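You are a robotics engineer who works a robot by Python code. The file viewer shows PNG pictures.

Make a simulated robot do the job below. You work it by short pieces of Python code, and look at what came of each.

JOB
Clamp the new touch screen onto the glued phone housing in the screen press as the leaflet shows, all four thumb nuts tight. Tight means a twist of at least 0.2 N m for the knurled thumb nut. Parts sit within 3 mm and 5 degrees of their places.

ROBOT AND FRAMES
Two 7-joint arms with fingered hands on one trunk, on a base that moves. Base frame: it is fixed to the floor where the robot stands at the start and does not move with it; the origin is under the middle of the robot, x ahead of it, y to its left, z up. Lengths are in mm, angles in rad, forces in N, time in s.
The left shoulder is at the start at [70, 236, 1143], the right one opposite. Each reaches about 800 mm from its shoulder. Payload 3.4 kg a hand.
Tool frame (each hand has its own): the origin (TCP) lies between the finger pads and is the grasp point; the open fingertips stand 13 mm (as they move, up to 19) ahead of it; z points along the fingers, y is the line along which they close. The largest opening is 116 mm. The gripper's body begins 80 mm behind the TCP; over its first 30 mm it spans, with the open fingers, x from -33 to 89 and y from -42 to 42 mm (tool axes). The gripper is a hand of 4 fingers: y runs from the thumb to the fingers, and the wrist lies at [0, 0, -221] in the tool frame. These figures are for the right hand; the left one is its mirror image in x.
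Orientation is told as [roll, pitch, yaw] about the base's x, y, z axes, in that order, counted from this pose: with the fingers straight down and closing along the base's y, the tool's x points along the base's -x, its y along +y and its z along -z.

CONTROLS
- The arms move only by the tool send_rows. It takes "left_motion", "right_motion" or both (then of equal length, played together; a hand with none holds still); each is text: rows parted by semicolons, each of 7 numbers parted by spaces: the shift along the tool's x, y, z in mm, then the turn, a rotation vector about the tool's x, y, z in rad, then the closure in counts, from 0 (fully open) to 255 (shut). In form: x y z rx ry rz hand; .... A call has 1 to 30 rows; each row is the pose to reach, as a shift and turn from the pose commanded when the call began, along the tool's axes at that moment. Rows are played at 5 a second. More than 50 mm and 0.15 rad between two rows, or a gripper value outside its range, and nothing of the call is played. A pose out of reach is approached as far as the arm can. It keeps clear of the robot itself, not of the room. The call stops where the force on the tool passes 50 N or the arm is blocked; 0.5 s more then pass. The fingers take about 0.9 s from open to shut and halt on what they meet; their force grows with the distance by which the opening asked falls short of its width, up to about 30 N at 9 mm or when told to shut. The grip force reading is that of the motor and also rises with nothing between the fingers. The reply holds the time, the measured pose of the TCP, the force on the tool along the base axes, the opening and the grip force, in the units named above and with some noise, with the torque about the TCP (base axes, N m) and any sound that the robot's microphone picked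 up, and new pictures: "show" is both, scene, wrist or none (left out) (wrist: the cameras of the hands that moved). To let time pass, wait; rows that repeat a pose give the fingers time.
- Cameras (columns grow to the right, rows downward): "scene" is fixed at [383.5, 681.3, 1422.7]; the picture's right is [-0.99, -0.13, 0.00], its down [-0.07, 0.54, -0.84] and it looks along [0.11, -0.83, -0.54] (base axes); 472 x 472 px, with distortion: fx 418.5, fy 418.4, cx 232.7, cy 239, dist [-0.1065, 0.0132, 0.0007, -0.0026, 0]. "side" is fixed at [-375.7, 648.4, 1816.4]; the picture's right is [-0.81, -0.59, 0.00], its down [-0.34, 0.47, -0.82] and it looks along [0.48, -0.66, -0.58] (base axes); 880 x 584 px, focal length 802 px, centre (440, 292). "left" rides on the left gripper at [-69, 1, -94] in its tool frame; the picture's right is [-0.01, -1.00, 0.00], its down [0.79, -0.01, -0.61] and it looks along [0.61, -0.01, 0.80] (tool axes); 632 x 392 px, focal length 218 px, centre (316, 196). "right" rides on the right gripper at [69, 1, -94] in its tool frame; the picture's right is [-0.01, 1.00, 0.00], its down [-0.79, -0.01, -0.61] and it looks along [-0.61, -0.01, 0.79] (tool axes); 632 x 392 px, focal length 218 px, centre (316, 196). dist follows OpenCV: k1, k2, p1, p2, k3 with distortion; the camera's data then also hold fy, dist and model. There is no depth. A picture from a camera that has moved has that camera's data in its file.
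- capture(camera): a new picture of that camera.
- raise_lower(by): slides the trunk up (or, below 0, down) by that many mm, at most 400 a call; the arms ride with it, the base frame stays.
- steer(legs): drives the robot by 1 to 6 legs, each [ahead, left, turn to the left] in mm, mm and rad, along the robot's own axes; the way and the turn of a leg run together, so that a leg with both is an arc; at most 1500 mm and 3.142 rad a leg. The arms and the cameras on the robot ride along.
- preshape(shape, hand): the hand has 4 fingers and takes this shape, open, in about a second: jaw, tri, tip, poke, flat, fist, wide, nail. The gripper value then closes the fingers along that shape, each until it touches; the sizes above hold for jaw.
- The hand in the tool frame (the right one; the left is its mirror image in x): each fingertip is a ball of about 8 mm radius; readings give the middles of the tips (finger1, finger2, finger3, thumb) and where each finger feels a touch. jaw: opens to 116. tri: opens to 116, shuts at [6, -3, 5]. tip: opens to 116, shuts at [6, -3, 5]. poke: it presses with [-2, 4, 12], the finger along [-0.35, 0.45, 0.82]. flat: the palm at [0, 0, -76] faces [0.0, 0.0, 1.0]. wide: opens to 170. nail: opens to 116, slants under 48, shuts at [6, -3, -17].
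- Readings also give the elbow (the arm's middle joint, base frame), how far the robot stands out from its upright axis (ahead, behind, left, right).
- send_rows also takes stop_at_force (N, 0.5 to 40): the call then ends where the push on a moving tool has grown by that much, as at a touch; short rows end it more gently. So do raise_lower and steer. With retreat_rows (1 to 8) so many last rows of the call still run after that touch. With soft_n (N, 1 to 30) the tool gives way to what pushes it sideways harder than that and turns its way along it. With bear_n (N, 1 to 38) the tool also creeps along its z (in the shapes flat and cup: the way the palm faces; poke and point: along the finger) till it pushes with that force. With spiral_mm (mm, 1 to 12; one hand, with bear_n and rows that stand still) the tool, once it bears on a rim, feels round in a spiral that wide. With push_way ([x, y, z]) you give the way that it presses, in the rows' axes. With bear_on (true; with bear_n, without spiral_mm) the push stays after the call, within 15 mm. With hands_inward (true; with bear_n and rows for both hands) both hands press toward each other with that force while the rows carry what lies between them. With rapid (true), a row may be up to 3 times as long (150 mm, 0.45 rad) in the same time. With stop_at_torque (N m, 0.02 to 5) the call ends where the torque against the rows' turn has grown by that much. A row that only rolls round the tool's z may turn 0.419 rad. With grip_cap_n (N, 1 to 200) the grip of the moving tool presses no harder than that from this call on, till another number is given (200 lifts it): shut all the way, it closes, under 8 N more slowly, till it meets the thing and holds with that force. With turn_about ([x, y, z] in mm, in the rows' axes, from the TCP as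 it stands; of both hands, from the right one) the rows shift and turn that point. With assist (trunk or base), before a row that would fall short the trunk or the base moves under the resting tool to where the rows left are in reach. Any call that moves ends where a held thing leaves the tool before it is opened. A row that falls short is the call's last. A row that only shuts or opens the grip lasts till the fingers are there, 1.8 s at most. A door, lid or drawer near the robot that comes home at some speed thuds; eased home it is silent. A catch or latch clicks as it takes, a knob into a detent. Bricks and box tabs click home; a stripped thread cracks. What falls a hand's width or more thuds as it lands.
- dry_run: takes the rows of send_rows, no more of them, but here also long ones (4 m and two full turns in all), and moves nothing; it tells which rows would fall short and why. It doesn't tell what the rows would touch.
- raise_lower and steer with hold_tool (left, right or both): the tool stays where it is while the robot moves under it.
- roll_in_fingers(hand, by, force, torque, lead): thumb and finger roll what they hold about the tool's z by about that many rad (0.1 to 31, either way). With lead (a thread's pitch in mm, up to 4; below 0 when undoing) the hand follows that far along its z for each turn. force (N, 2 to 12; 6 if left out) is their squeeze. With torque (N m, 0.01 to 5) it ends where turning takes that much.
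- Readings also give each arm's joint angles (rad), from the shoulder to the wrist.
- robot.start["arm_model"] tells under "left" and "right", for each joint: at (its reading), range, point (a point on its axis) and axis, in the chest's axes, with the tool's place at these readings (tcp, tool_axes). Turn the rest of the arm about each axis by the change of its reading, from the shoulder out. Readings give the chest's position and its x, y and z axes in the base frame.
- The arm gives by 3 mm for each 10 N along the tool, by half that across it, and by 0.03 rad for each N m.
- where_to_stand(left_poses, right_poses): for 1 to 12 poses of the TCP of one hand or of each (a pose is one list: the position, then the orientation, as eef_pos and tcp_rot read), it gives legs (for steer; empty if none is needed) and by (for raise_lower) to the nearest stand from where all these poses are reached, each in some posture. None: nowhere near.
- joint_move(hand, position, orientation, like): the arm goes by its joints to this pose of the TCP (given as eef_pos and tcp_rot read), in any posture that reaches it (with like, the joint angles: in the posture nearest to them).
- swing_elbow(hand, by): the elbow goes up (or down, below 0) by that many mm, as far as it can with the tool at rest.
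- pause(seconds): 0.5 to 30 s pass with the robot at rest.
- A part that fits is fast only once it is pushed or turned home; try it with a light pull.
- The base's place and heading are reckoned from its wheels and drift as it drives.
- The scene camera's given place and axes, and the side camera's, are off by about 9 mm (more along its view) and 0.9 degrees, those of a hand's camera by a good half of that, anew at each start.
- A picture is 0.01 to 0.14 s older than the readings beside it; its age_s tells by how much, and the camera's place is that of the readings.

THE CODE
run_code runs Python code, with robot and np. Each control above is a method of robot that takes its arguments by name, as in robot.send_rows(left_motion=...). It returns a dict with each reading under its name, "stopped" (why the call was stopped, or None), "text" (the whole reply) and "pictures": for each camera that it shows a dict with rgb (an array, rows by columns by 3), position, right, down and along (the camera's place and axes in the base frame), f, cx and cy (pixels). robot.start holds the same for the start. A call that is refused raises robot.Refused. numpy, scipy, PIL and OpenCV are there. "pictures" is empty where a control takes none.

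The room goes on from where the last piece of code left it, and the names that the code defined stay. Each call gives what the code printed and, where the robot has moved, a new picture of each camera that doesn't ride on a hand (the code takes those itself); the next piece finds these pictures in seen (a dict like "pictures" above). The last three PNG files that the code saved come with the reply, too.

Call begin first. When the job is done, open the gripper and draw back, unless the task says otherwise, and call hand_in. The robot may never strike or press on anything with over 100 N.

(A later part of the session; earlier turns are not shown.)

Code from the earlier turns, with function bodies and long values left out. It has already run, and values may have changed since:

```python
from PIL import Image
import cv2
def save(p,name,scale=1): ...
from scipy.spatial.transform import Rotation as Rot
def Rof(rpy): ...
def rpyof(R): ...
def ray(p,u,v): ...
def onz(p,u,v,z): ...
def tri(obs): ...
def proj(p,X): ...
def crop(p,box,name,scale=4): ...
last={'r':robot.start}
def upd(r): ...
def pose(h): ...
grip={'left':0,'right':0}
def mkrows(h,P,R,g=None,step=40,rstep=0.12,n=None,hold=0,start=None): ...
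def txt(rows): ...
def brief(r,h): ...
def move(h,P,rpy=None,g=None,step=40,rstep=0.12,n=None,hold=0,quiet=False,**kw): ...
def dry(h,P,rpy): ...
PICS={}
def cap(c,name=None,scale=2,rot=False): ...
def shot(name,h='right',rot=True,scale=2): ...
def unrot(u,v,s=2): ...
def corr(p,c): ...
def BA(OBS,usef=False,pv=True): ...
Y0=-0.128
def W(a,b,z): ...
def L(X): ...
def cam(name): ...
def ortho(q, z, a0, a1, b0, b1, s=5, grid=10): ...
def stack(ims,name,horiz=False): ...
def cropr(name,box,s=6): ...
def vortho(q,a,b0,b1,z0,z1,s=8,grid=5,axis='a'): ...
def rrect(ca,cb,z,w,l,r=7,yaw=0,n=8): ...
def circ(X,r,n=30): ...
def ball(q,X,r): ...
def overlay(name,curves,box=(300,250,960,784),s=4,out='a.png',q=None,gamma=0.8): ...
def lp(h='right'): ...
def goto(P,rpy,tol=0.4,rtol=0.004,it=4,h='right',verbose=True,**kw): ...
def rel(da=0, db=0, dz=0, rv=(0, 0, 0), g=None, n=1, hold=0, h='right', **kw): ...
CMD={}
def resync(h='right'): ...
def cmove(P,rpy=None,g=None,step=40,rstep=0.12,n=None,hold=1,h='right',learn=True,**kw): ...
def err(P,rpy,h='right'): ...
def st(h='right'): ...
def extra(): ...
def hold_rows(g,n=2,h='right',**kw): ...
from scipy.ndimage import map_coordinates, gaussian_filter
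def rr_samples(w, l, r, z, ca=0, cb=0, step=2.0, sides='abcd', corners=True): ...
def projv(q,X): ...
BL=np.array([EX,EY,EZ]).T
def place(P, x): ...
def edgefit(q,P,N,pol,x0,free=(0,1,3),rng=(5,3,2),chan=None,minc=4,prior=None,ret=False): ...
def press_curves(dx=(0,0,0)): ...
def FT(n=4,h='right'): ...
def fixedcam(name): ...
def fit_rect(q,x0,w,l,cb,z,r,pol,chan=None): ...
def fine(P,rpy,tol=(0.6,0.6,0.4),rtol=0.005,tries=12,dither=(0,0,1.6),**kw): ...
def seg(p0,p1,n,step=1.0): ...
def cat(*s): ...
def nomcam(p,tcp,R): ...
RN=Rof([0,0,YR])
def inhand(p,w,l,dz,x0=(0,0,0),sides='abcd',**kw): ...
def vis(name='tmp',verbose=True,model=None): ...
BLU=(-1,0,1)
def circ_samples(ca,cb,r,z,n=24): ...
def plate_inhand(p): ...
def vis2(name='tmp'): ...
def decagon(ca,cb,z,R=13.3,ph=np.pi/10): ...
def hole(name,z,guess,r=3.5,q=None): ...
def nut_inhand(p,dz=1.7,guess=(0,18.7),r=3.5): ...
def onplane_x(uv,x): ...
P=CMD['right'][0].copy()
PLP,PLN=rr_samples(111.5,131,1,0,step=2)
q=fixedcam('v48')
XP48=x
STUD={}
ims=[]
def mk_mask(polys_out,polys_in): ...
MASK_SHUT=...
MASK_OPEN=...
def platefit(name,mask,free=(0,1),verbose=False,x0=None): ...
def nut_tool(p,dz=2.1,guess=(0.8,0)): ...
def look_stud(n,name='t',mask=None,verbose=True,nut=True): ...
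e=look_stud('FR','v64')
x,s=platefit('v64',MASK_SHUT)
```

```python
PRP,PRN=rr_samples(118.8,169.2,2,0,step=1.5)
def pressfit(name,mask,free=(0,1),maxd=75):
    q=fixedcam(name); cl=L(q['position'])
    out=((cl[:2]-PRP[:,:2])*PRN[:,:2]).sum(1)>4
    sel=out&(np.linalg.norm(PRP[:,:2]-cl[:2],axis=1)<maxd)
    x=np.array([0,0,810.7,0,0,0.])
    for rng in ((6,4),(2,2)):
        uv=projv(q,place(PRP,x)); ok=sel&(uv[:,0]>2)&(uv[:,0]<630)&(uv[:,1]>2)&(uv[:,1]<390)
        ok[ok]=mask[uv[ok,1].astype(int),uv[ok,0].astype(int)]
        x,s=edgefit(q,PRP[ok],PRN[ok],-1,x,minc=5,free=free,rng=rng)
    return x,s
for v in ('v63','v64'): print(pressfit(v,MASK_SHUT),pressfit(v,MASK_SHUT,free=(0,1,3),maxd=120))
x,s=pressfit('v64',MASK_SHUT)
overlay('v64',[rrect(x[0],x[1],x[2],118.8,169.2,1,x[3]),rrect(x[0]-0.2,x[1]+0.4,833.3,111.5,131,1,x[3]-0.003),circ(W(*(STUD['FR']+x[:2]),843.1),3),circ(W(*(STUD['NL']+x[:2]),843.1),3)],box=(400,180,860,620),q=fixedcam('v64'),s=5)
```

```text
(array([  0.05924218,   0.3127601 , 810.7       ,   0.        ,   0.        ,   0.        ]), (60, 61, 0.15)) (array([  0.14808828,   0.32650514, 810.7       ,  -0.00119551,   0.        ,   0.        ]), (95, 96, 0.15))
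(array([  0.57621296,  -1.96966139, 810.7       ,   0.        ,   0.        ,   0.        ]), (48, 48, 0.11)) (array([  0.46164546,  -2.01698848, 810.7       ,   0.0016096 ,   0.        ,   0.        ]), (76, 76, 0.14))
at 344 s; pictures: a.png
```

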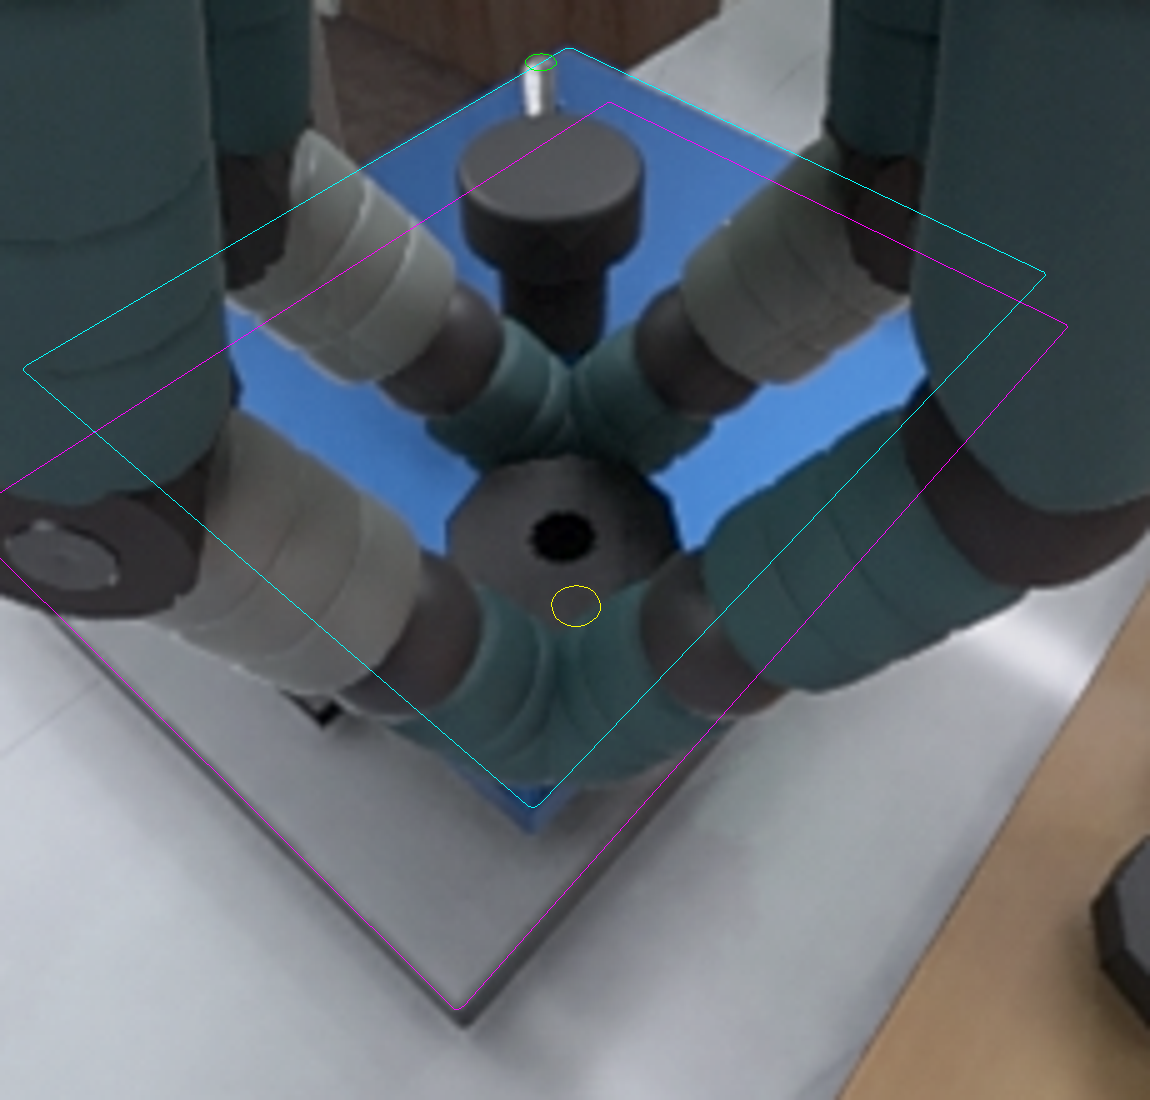

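```python
def look_stud(n,name='t',mask=None,verbose=True,nut=True):
    r=last['r']; p=cap('right'); PICS[name]=p; p['tcp']=np.array(r['right_eef_pos']); p['R']=Rof(r['right_tcp_rot'])
    x,s=pressfit(name,MASK_SHUT if mask is None else mask)
    S=STUD[n]+x[:2]
    nt,ns=nut_tool(p) if nut else (np.zeros(2),None)
    Nw=L(p['tcp']+p['R']@np.array([0.5*nt[0],nt[1],15]))
    e=S-Nw[:2]
    if verbose: print('err',e.round(2),'tcp',L(p['tcp']).round(1),'psi',round(rpyof(p['R'])[2]-Y0,2),'off',x[:2].round(2),s,'nut',nt.round(2),ns,'F',r.get('right_mean force'),'T',r['right_torque'],r['stopped'])
    return e
e=look_stud('FR')
for dz in (-1,-1,-1,-1,-1,-1,-1,-1):
    r=rel(0.8*e[0],0.8*e[1],dz,n=1,hold=3,stop_at_force=2.5); e=look_stud('FR','v65')
    if r['stopped'] or r['right_mean force'][2]>1.0: break
cropr('v65',(480,280,780,540),6).save('a.png')
```

```text
err [-0.48  2.78] tcp [ 46.6 -49.  862.1] psi 2.3 off [ 0.57 -1.98] (48, 48, 0.11) nut [-0.73  1.51] (32, 32, 0.12) F [0.14, 0.12, -0.07] T [0.0, -0.01, -0.04] None
err [0.41 1.63] tcp [ 45.5 -47.5 859.3] psi 2.3 off [ 0.36 -1.55] (49, 50, 0.11) nut [-0.72  1.5 ] (32, 32, 0.1) F [-0.12, -0.21, -0.11] T [-0.03, -0.03, -0.04] None
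err [-0.64  0.1 ] tcp [ 45.9 -46.1 860.3] psi 2.3 off [-0.34 -1.71] (50, 50, 0.06) nut [-0.72  1.51] (32, 32, 0.15) F [0.22, -0.19, -0.07] T [0.02, 0.0, 0.01] None
err [-0.23 -0.63] tcp [ 45.1 -44.7 858.5] psi 2.3 off [-0.7  -1.02] (49, 50, 0.15) nut [-0.73  1.46] (32, 32, 0.14) F [-0.01, -0.08, -0.38] T [0.0, 0.02, 0.01] None
err [-0.4   0.11] tcp [ 45.6 -45.4 859. ] psi 2.3 off [-0.31 -0.86] (49, 49, 0.23) nut [-0.71  1.36] (32, 32, 0.28) F [-0.27, 0.45, 0.83] T [0.02, 0.02, -0.01] None
err [0.88 0.39] tcp [ 45.3 -46.6 856.3] psi 2.3 off [ 0.73 -1.81] (50, 50, 0.08) nut [-0.73  1.35] (32, 32, 0.25) F [-0.19, 0.25, 0.47] T [-0.01, -0.01, -0.01] None
err [0.51 0.3 ] tcp [ 45.6 -46.1 855. ] psi 2.3 off [ 0.61 -1.41] (47, 48, 0.05) nut [-0.63  1.37] (32, 32, 0.35) F [-0.67, 1.26, 0.15] T [0.03, 0.03, -0.02] None
err [0.01 0.  ] tcp [ 45.5 -46.1 854.6] psi 2.3 off [ 0.08 -1.63] (47, 47, 0.2) nut [-0.67  1.25] (32, 32, 0.38) F [-1.74, 1.77, 0.74] T [0.05, 0.0, 0.01] None
err [ 0.32 -0.29] tcp [ 44.7 -45.3 853.4] psi 2.3 off [-0.47 -1.2 ] (48, 48, 0.05) nut [-0.73  1.42] (32, 32, 0.37) F [-2.86, 2.03, 0.5] T [0.0, -0.02, -0.02] None
at 352 s; pictures: scene, side, a.png
```

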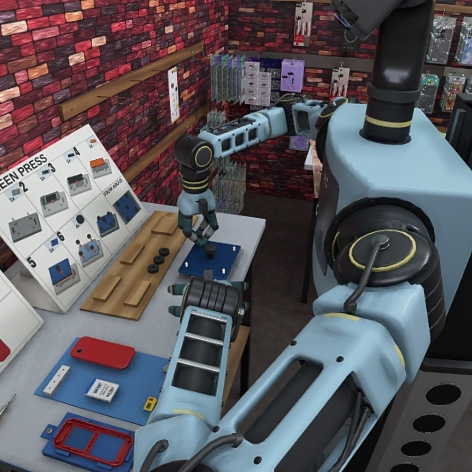

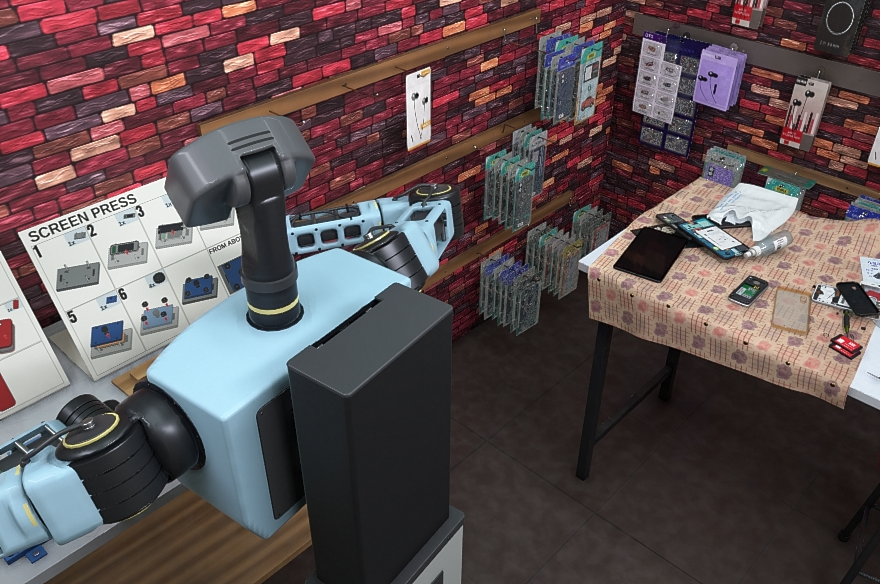

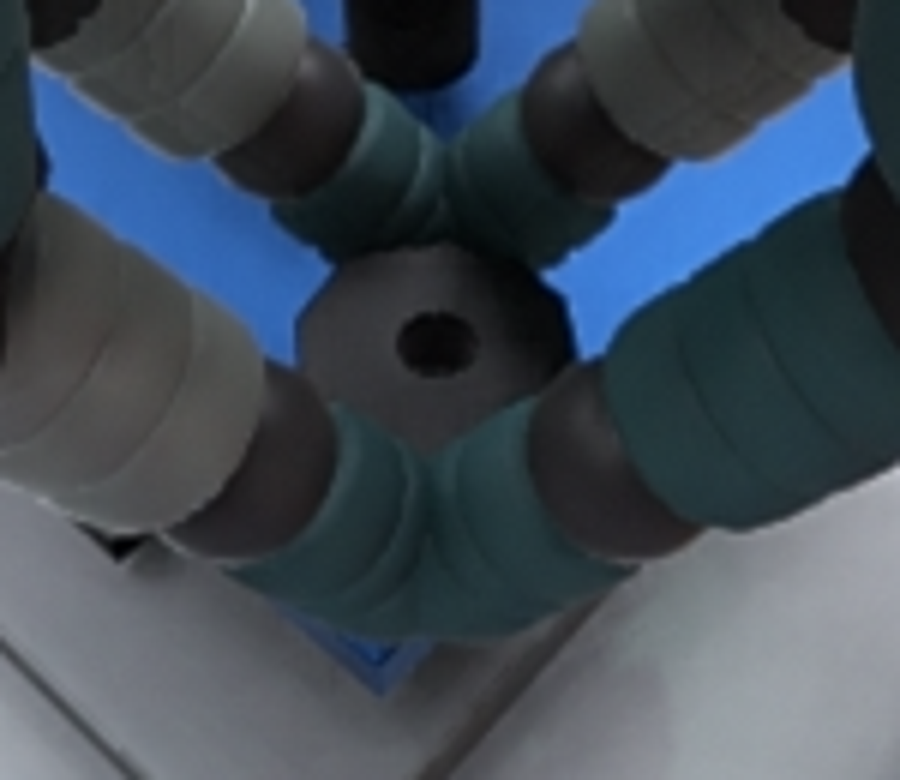

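```python
def Fm(): 
    r=last['r']; return np.array(r.get('right_mean force',r['right_force']))@BL
for dz in (0,-1,-1,-1,-1,-1,-1):
    F=Fm(); r=rel(0.17*F[0],0.17*F[1],dz,n=1,hold=3,stop_at_force=3); e=look_stud('FR','v66')
    if r['stopped'] or Fm()[2]>1.5: break
extra()
move('left',W(20,150,880),[0,0.9,Y0+np.pi/2+0.1],step=25)
move('left',W(25,125,845),[0,1.0,Y0+np.pi/2+0.1],step=15,stop_at_force=4)
p=shot('l5','left')
cropr('l5',(480,320,760,500),9).save('a.png')
```

```text
err [ 1.04 -0.42] tcp [ 45.3 -45.1 851.4] psi 2.3 off [ 0.95 -1.33] (48, 48, 0.08) nut [-0.34  1.45] (32, 32, 0.29) F [-2.18, 0.76, -0.44] T [-0.04, -0.04, -0.01] stopped in row 4 (right hand): the force on the tool changed by as much as was asked; the commanded pose now lies on the row's line, as far along as the tool got
   | right_mean force: [-2.18, 0.76, -0.44]
   | right_fingertips: [[19.1, 4.6, 4.1], [-18.9, 3.8, 3.1], [-19.2, -2.7, 4.2], [18.6, -1.5, 2.0]]
   | right joints allow a turn about the tool's z of: [6.109, -0.175]
   | stopped in row 4 (right hand): the force on the tool changed by as much as was asked; the commanded pose now lies on the row's line, as far along as the tool got
left t 355.0 pos [569.0, 53.2, 880.3] rot [-0.002, 0.899, 1.542] F [-0.2, -0.2, -0.3] T [0.02, -0.02, 0.04] gap 115.7 gf 0.0 stopped: None
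left t 357.2 pos [572.2, 29.8, 845.7] rot [-0.005, 1.0, 1.541] F [1.1, 0.4, 0.2] T [-0.02, -0.01, -0.02] gap 115.7 gf 0.0 stopped: None
at 358 s; pictures: scene, side, l5.png, a.png
```

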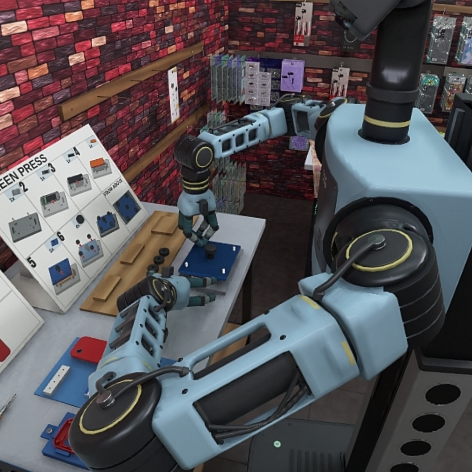

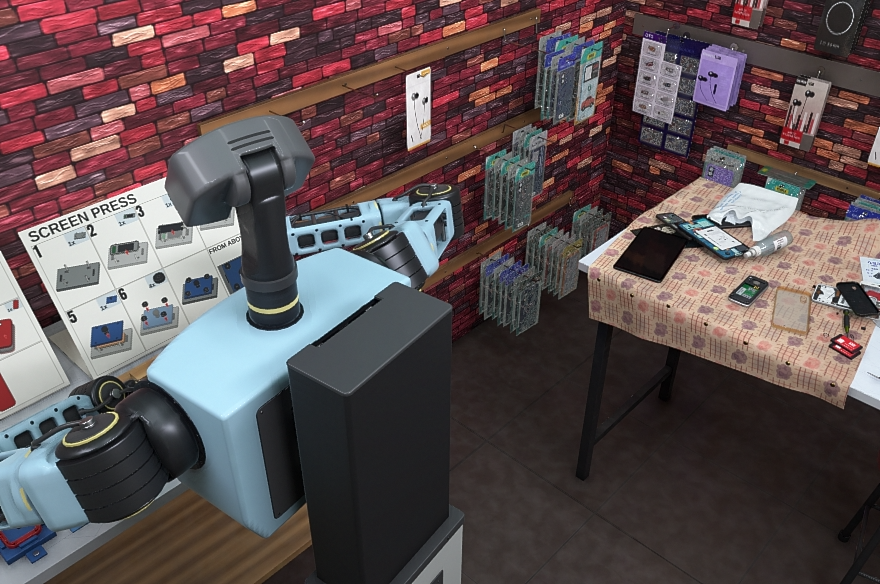

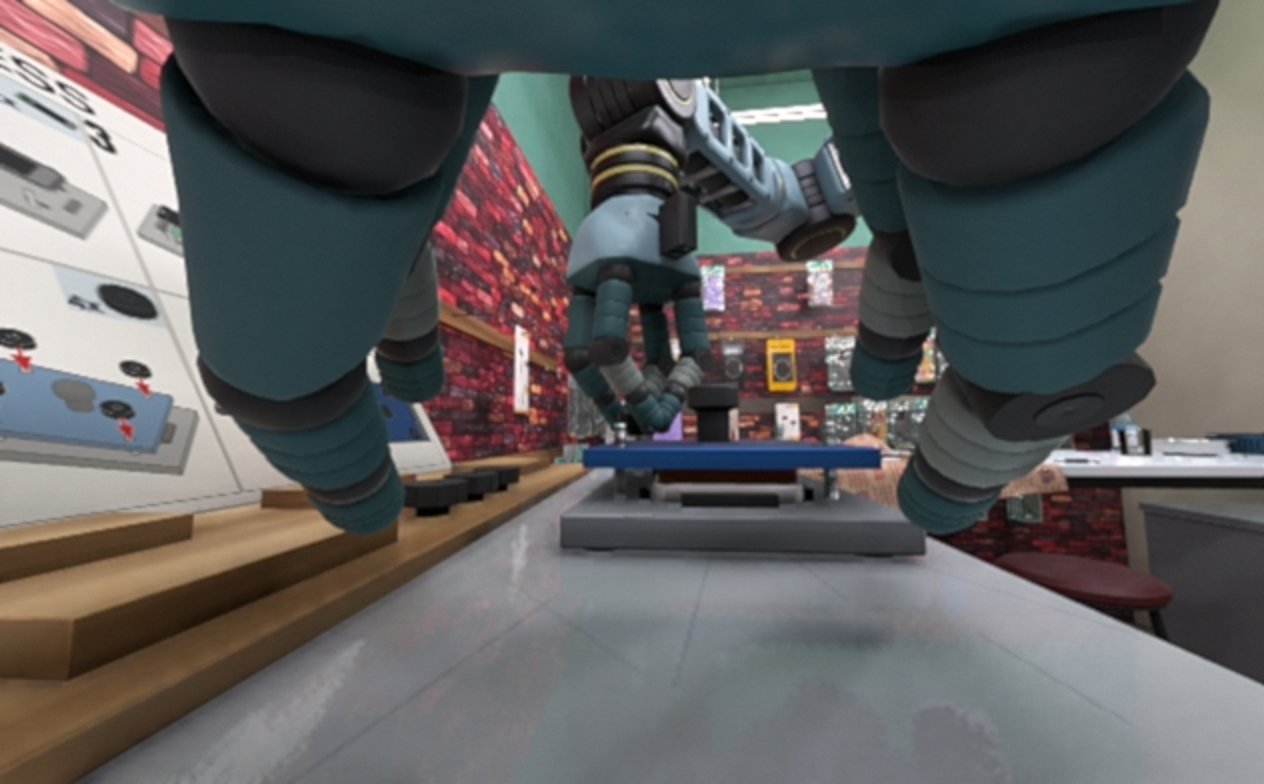

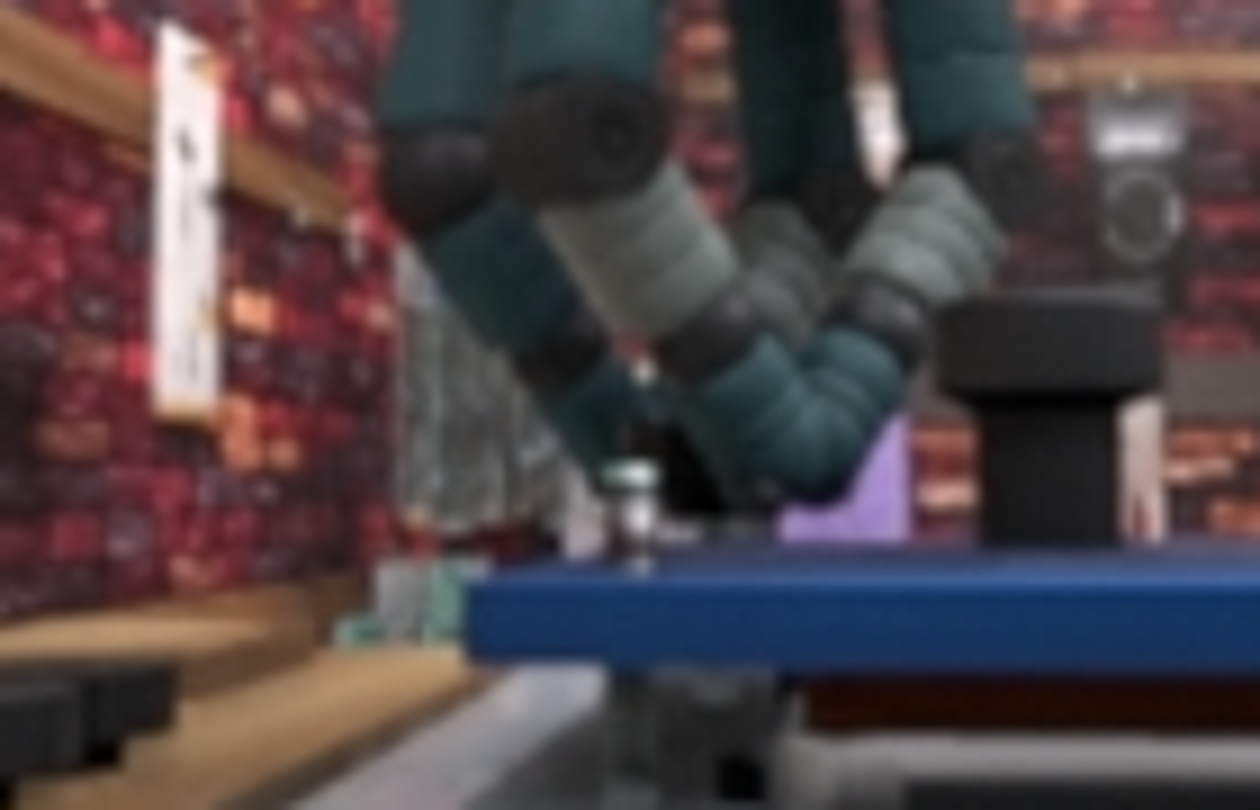

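```python
for dz in (0,0,-0.8,-0.8,-0.8,-0.8,-0.8):
    F=Fm(); r=rel(0.12*F[0],0.12*F[1],dz,n=1,hold=3); e=look_stud('FR','v66')
    if r['stopped'] or Fm()[2]>2: break
p=shot('l6','left')
stack([cropr('l5',(570,360,750,480),8),cropr('l6',(570,360,750,480),8)],'a.png',True)
cropr('v66',(480,280,780,540),6).save('b.png')
```

```text
err [ 0.78 -0.54] tcp [ 45.2 -45.2 851.4] psi 2.3 off [ 0.83 -1.38] (46, 48, 0.06) nut [-0.29  1.17] (32, 32, 0.37) F [-0.37, -0.22, -2.0] T [-0.03, -0.02, 0.03] None
err [ 0.92 -0.64] tcp [ 45.2 -45.3 851.3] psi 2.3 off [ 0.84 -1.47] (46, 48, 0.06) nut [-0.53  1.12] (32, 32, 0.28) F [-0.32, 1.64, -1.37] T [0.0, -0.03, -0.01] None
err [ 0.93 -0.67] tcp [ 45.2 -45.4 851.3] psi 2.3 off [ 0.87 -1.6 ] (47, 48, 0.1) nut [-0.54  1.11] (32, 32, 0.33) F [-0.16, 2.01, -1.7] T [0.0, -0.04, 0.0] None
err [ 1.22 -0.61] tcp [ 45.2 -45.3 851. ] psi 2.3 off [ 0.96 -1.47] (46, 48, 0.06) nut [-0.71  1.31] (32, 32, 0.26) F [0.43, 0.72, 0.99] T [-0.01, 0.02, -0.01] None
err [ 0.98 -0.75] tcp [ 43.9 -45.5 851.2] psi 2.3 off [-0.47 -1.67] (47, 49, 0.05) nut [-0.79  1.13] (32, 32, 0.34) F [0.44, 0.01, 3.84] T [0.0, -0.03, 0.01] None
at 363 s; pictures: scene, side, l6.png, a.png, b.png
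```

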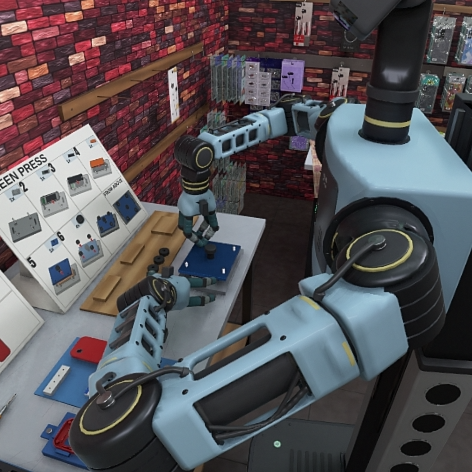

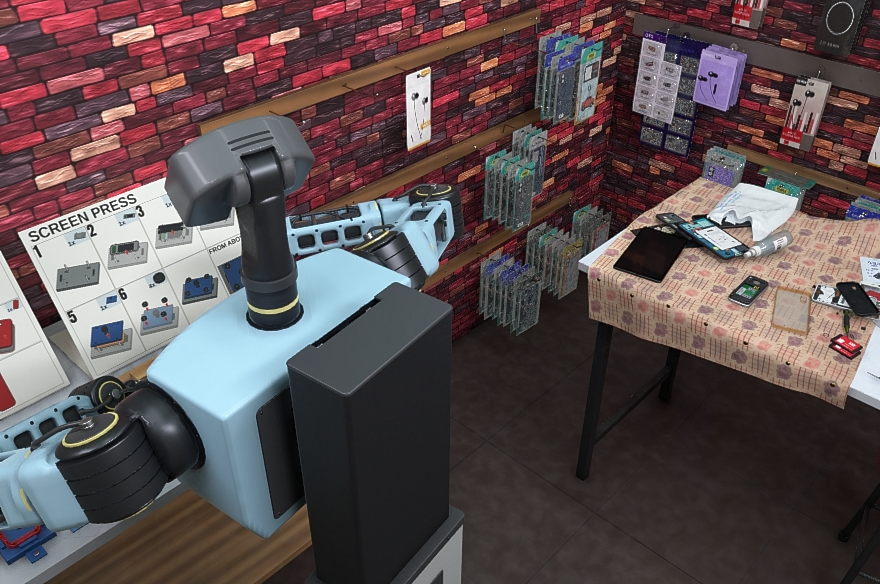

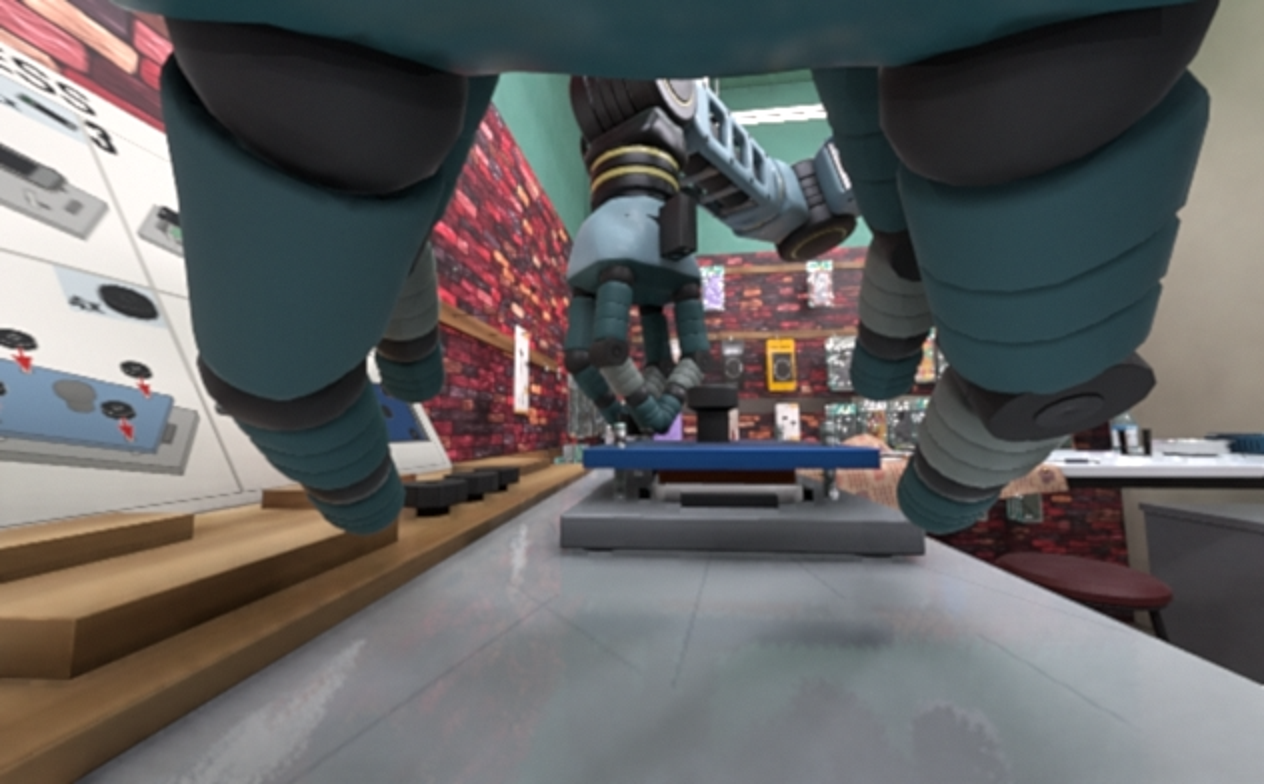

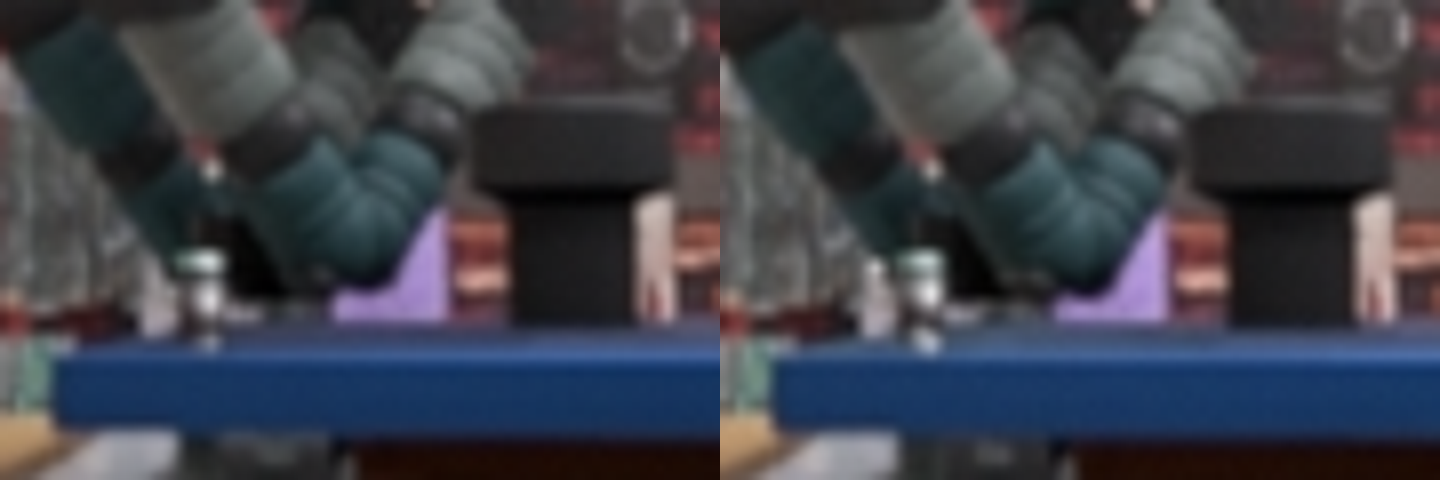

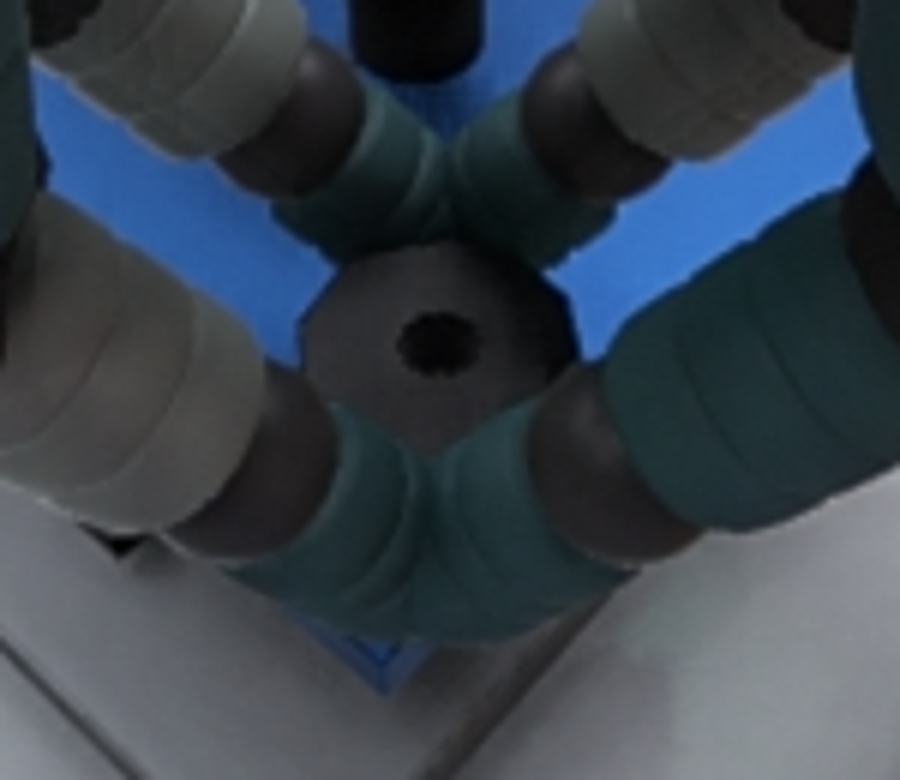

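```python
def turn(ang,axis=(0,0),feed=0.0,step=0.14,g=None,hold=2,**kw):
    # turn about a line along tool z through tool point axis; feed along tool z
    n=int(np.ceil(abs(ang)/step)); c=np.array([axis[0],axis[1],0.]); rows=[]
    if g is not None: grip['right']=g
    for k in range(1,n+1):
        a=ang*k/n; d=c-Rot.from_rotvec([0,0,a]).apply(c)
        rows.append([d[0],d[1],feed*k/n,0,0,a,grip['right']])
    rows+=[rows[-1]]*hold
    return upd(robot.send_rows(right_motion=txt(rows),**kw))
def snap(name,box=(540,320,720,500),s=4):
    r=last['r']; p=cap('right'); PICS[name]=p; p['tcp']=np.array(r['right_eef_pos']); p['R']=Rof(r['right_tcp_rot'])
    im=cropr(name,box,s); return Image.fromarray((255*(np.array(im)/255.)**0.6).astype(np.uint8))
ims=[snap('t')]
for i in range(4):
    r=turn(1.35,(-0.2,1.2),feed=0.1,stop_at_torque=0.1); st(); print('   mean',Fm().round(1),nut_tool(cap('right'))[0].round(2)); ims.append(snap('t'))
    if r['stopped']: break
extra()
stack(ims,'a.png',True)
p=shot('l7','left')
stack([cropr('l6',(570,360,750,480),8),cropr('l7',(570,360,750,480),8)],'b.png',True)
```

```text
t 365.3 [ 45.2 -46.1 851.6] [ 0.006 -0.001  0.948] F [1.4, -0.2, 2.8] T [0.05, 0.01, 0.04] gap 0.0 gf 29.9 stop None
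   mean [ 0.7 -0.8  3. ] [-0.83  1.57]
t 367.8 [ 43.8 -46.1 851.3] [ 0.002  0.001 -0.401] F [1.4, -1.5, 2.1] T [0.0, 0.0, 0.03] gap 0.0 gf 29.8 stop None
   mean [ 0.9 -1.8  2.6] [-0.82  0.39]
t 370.3 [ 42.9 -46.4 852.2] [-0.007 -0.001 -1.754] F [1.0, -3.4, 2.2] T [0.01, 0.01, 0.03] gap 0.0 gf 29.3 stop None
   mean [ 1.8 -3.2  2.5] [-1.04  0.99]
t 372.9 [ 43.5 -44.2 850.6] [ 0.001 -0.003  3.181] F [-2.1, -1.8, 2.3] T [0.0, 0.0, -0.02] gap 0.0 gf 30.0 stop None
   mean [-1.4 -1.3  2.4] [-1.1   1.14]
   | right_mean force: [-1.53, -1.12, 2.36]
   | right_fingertips: [[19.1, 4.6, 4.1], [-18.9, 3.8, 3.1], [-19.2, -2.7, 4.2], [20.5, -0.7, 2.2]]
   | right joints allow a turn about the tool's z of: [0.524, -5.411]
at 373 s; pictures: scene, side, a.png, l7.png, b.png
```

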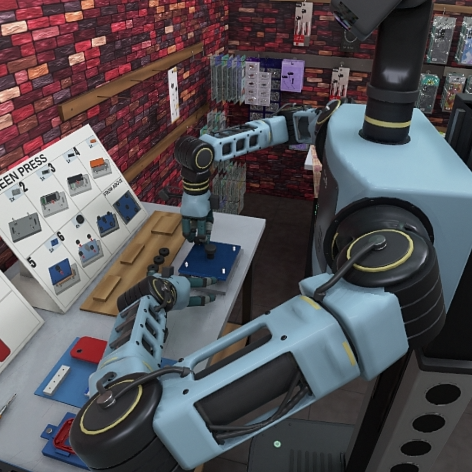

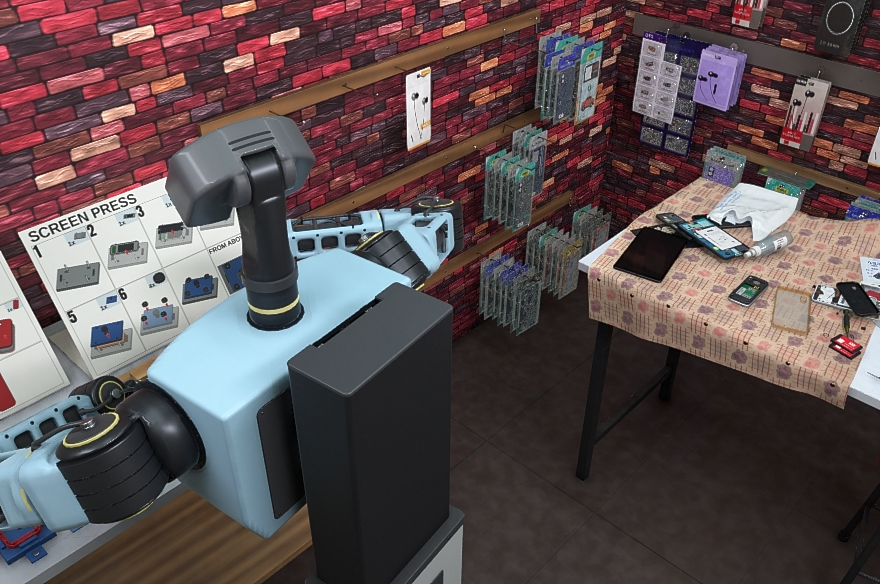

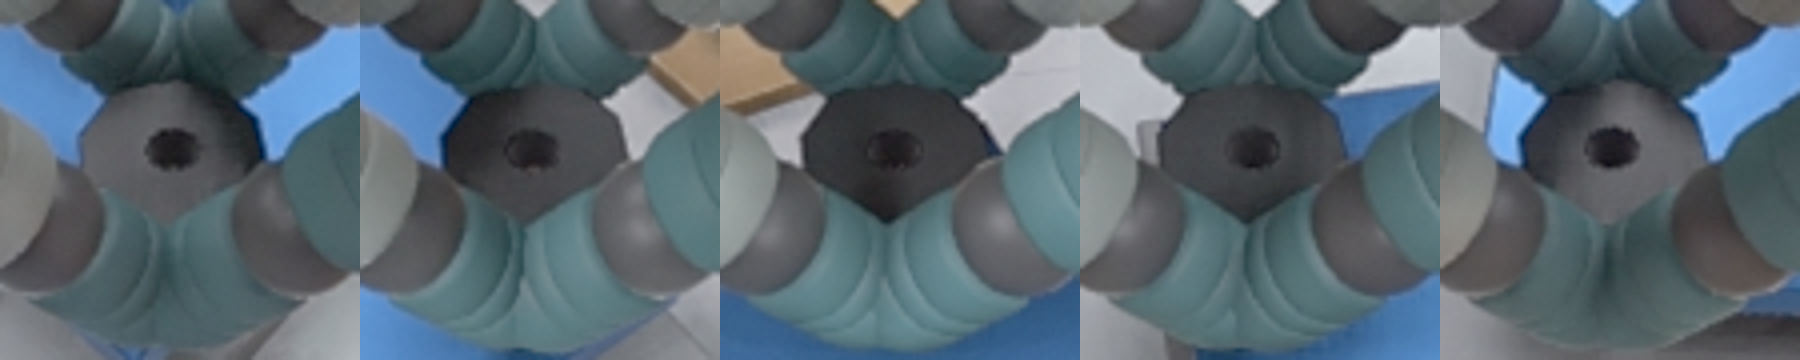

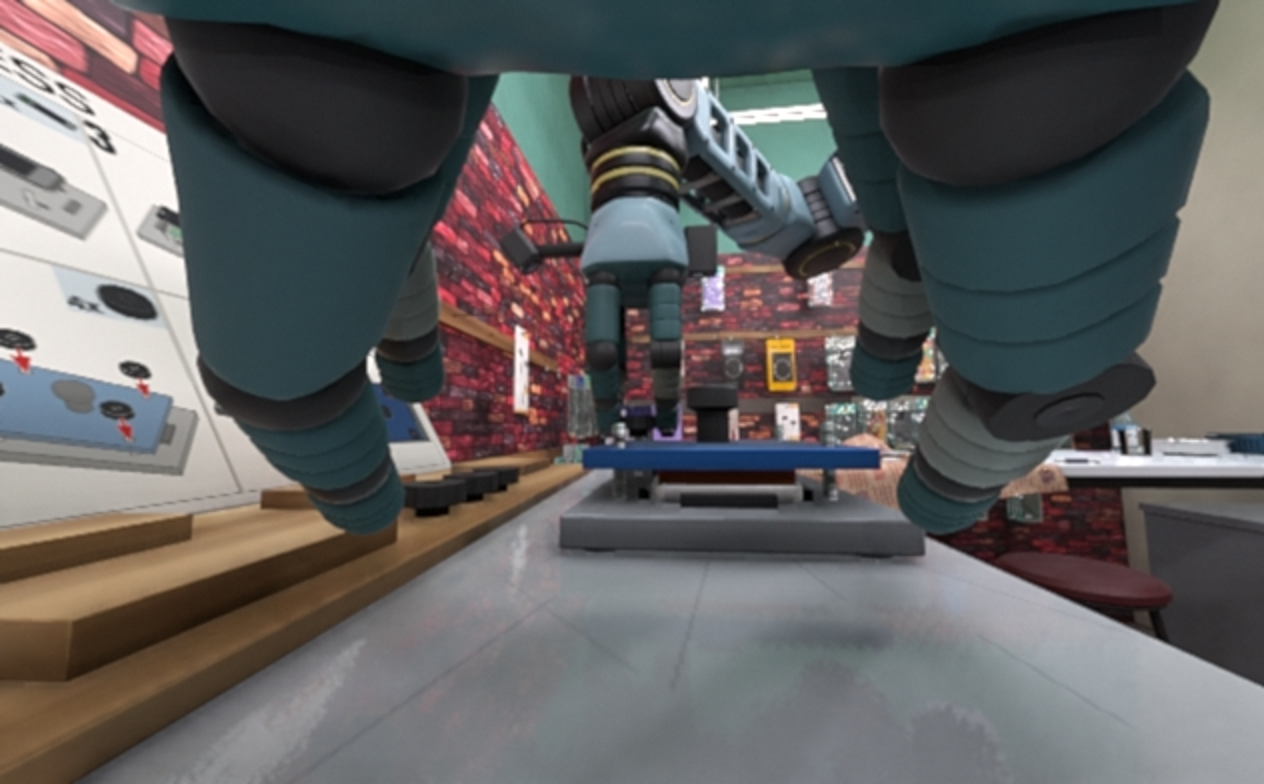

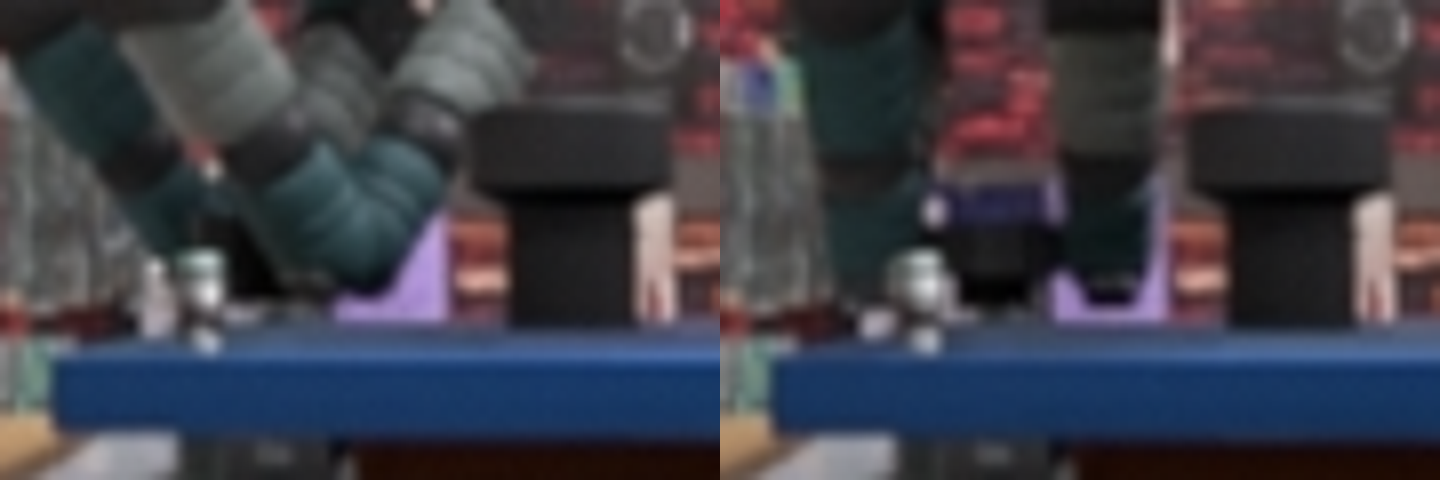

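```python
def deca_samples(R=13.25,frac=(0.25,0.4,0.5,0.6,0.75)):
    P=[];N=[]
    for k in range(10):
        t0,t1=k*np.pi/5,(k+1)*np.pi/5; v0=R*np.array([np.cos(t0),np.sin(t0),0]); v1=R*np.array([np.cos(t1),np.sin(t1),0]); tm=(t0+t1)/2
        for f in np.linspace(0.1,0.9,7): P.append(v0+(v1-v0)*f); N.append([np.cos(tm),np.sin(tm),0])
    return np.array(P),np.array(N)
DP,DN=deca_samples()
def nut_phase(p,dz=2.1,guess=(1.0,0)):
    # phase of the ten corners in the hand (rad, about up), from the far and side edges of the top face
    c,s=nut_inhand(p,dz,guess); q=nomcam(p,W(0,0,900),RN); img=gaussian_filter(p['rgb'].astype(float),(0.5,0.5,0))
    best=[]
    phs=np.arange(0,np.pi/5,0.02)
    for ph in phs:
        x=[c[0],c[1],900-dz,ph,0,0]; Nw=Rot.from_rotvec([0,0,ph]).apply(DN); m=Nw[:,1]<0.35
        a=projv(q,place(DP[m]-0.45*DN[m],x)); b=projv(q,place(DP[m]+0.45*DN[m],x))
        d=np.array([map_coordinates(img[...,k],[a[:,1]-.5,a[:,0]-.5],order=1)-map_coordinates(img[...,k],[b[:,1]-.5,b[:,0]-.5],order=1) for k in range(3)])
        best.append(np.sqrt(np.linalg.norm(d,axis=0)).mean())
    return round(phs[int(np.argmax(best))],2),round(max(best)-min(best),2),c.round(2)
hold_rows(212,2); st(); extra()
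ims=[snap('o1',(520,300,740,520))]
turn(-2.7,(-0.2,1.0),step=0.145,hold=0); ims.append(snap('o2',(520,300,740,520))); st()
turn(-2.7,(-0.2,1.0),step=0.145); st(); ims.append(snap('o3',(520,300,740,520)))
e=look_stud('FR',mask=MASK_OPEN)
stack(ims,'a.png',True)
for v in ('o1','o2','o3'): print(nut_phase(PICS[v]),round(rpyof(PICS[v]['R'])[2]-Y0,3))
```

```text
t 374.6 [ 44.4 -44.9 851. ] [ 0.003 -0.003  3.181] F [-0.4, -0.8, -0.2] T [0.0, 0.03, 0.01] gap 20.7 gf 0.0 stop None
   | right_mean force: [-1.24, -0.68, 0.68]
   | right_fingertips: [[18.5, 17.7, 4.8], [-18.6, 17.5, 4.7], [-19.0, -17.6, 5.1], [18.4, -18.5, 5.4]]
   | right joints allow a turn about the tool's z of: [0.524, -5.411]
t 379.0 [ 43.3 -47.1 848.9] [-0.003  0.007 -0.408] F [-0.3, 0.2, 1.1] T [0.01, -0.01, 0.04] gap 20.3 gf 0.0 stop None
t 383.9 [ 45.1 -46.1 850.3] [-0.001 -0.002  2.295] F [-1.1, 0.2, -1.0] T [0.02, -0.04, -0.02] gap 20.3 gf 0.1 stop None
err [ 1.09 -0.97] tcp [ 45.1 -46.1 850.3] psi 2.3 off [ 0.47 -2.05] (49, 51, 0.21) nut [-1.97  1.09] (32, 32, 0.15) F [0.2, -0.12, 0.54] T [0.02, -0.04, -0.02] None
(np.float64(0.46), np.float64(0.79), array([ 1.49, -2.34])) 3.181
(np.float64(0.32), np.float64(0.66), array([-0.12, -2.74])) -0.408
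(np.float64(0.08), np.float64(0.51), array([ 1.11, -1.97])) 2.295
at 384 s; pictures: scene, side, a.png
```

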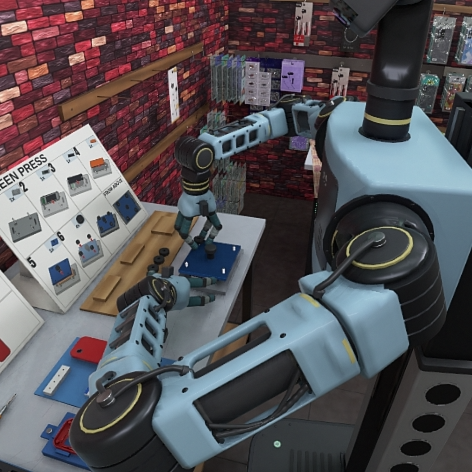

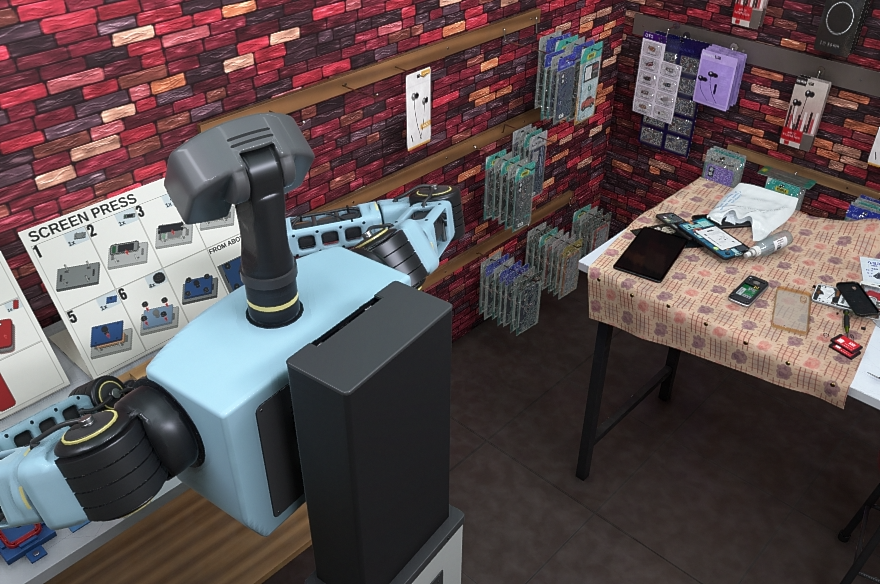

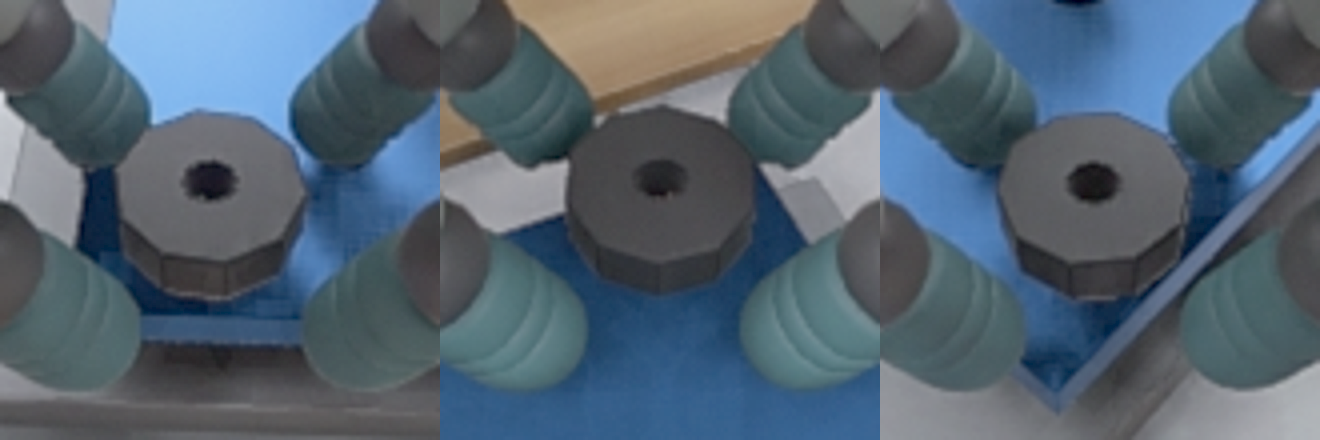

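```python
hold_rows(255,3); st(); print(Fm().round(1))
ims=[snap('t')]; print(nut_phase(PICS['t'],dz=0))
for i in range(5):
    r=turn(0.14,(-0.2,1.0),feed=0.02,hold=3); ims.append(snap('t')); print(nut_phase(PICS['t'],dz=0),lp(),Fm().round(1),r['right_torque'])
stack(ims,'a.png',True)
```

```text
t 385.7 [ 44.7 -46.3 850.1] [ 0.    -0.002  2.295] F [-1.6, -0.1, 0.3] T [-0.03, -0.01, 0.01] gap 0.0 gf 24.3 stop None
[-0.4 -0.3  0.2]
(np.float64(0.1), np.float64(0.88), array([ 0.67, -0.29]))
(np.float64(0.12), np.float64(0.76), array([ 0.74, -0.34])) (array([ 44.7, -46.4, 850. ]), array([ 0.   , -0.004,  2.16 ])) [-0.6 -0.5  0.2] [0.0, 0.0, 0.0]
(np.float64(0.1), np.float64(0.82), array([ 1.02, -0.29])) (array([ 45. , -46.1, 849.9]), array([ 0.003, -0.003,  2.016])) [-0.7 -3.1 -0. ] [-0.03, -0.03, 0.04]
(np.float64(0.08), np.float64(0.49), array([ 1.06, -0.37])) (array([ 45.1, -46.3, 849.9]), array([ 0.008, -0.004,  1.879])) [-1.7 -2.  -0.1] [-0.01, 0.01, 0.07]
(np.float64(0.12), np.float64(0.55), array([ 1.07, -0.28])) (array([ 45.1, -46.3, 849.8]), array([ 0.004, -0.005,  1.738])) [-1.4 -3.4  0.1] [-0.01, 0.05, 0.03]
(np.float64(0.06), np.float64(0.4), array([ 1.09, -0.15])) (array([ 45.2, -46.3, 849.9]), array([0.005, 0.   , 1.595])) [-1.2 -4.5 -0. ] [-0.01, 0.04, 0.02]
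at 391 s; pictures: scene, side
```

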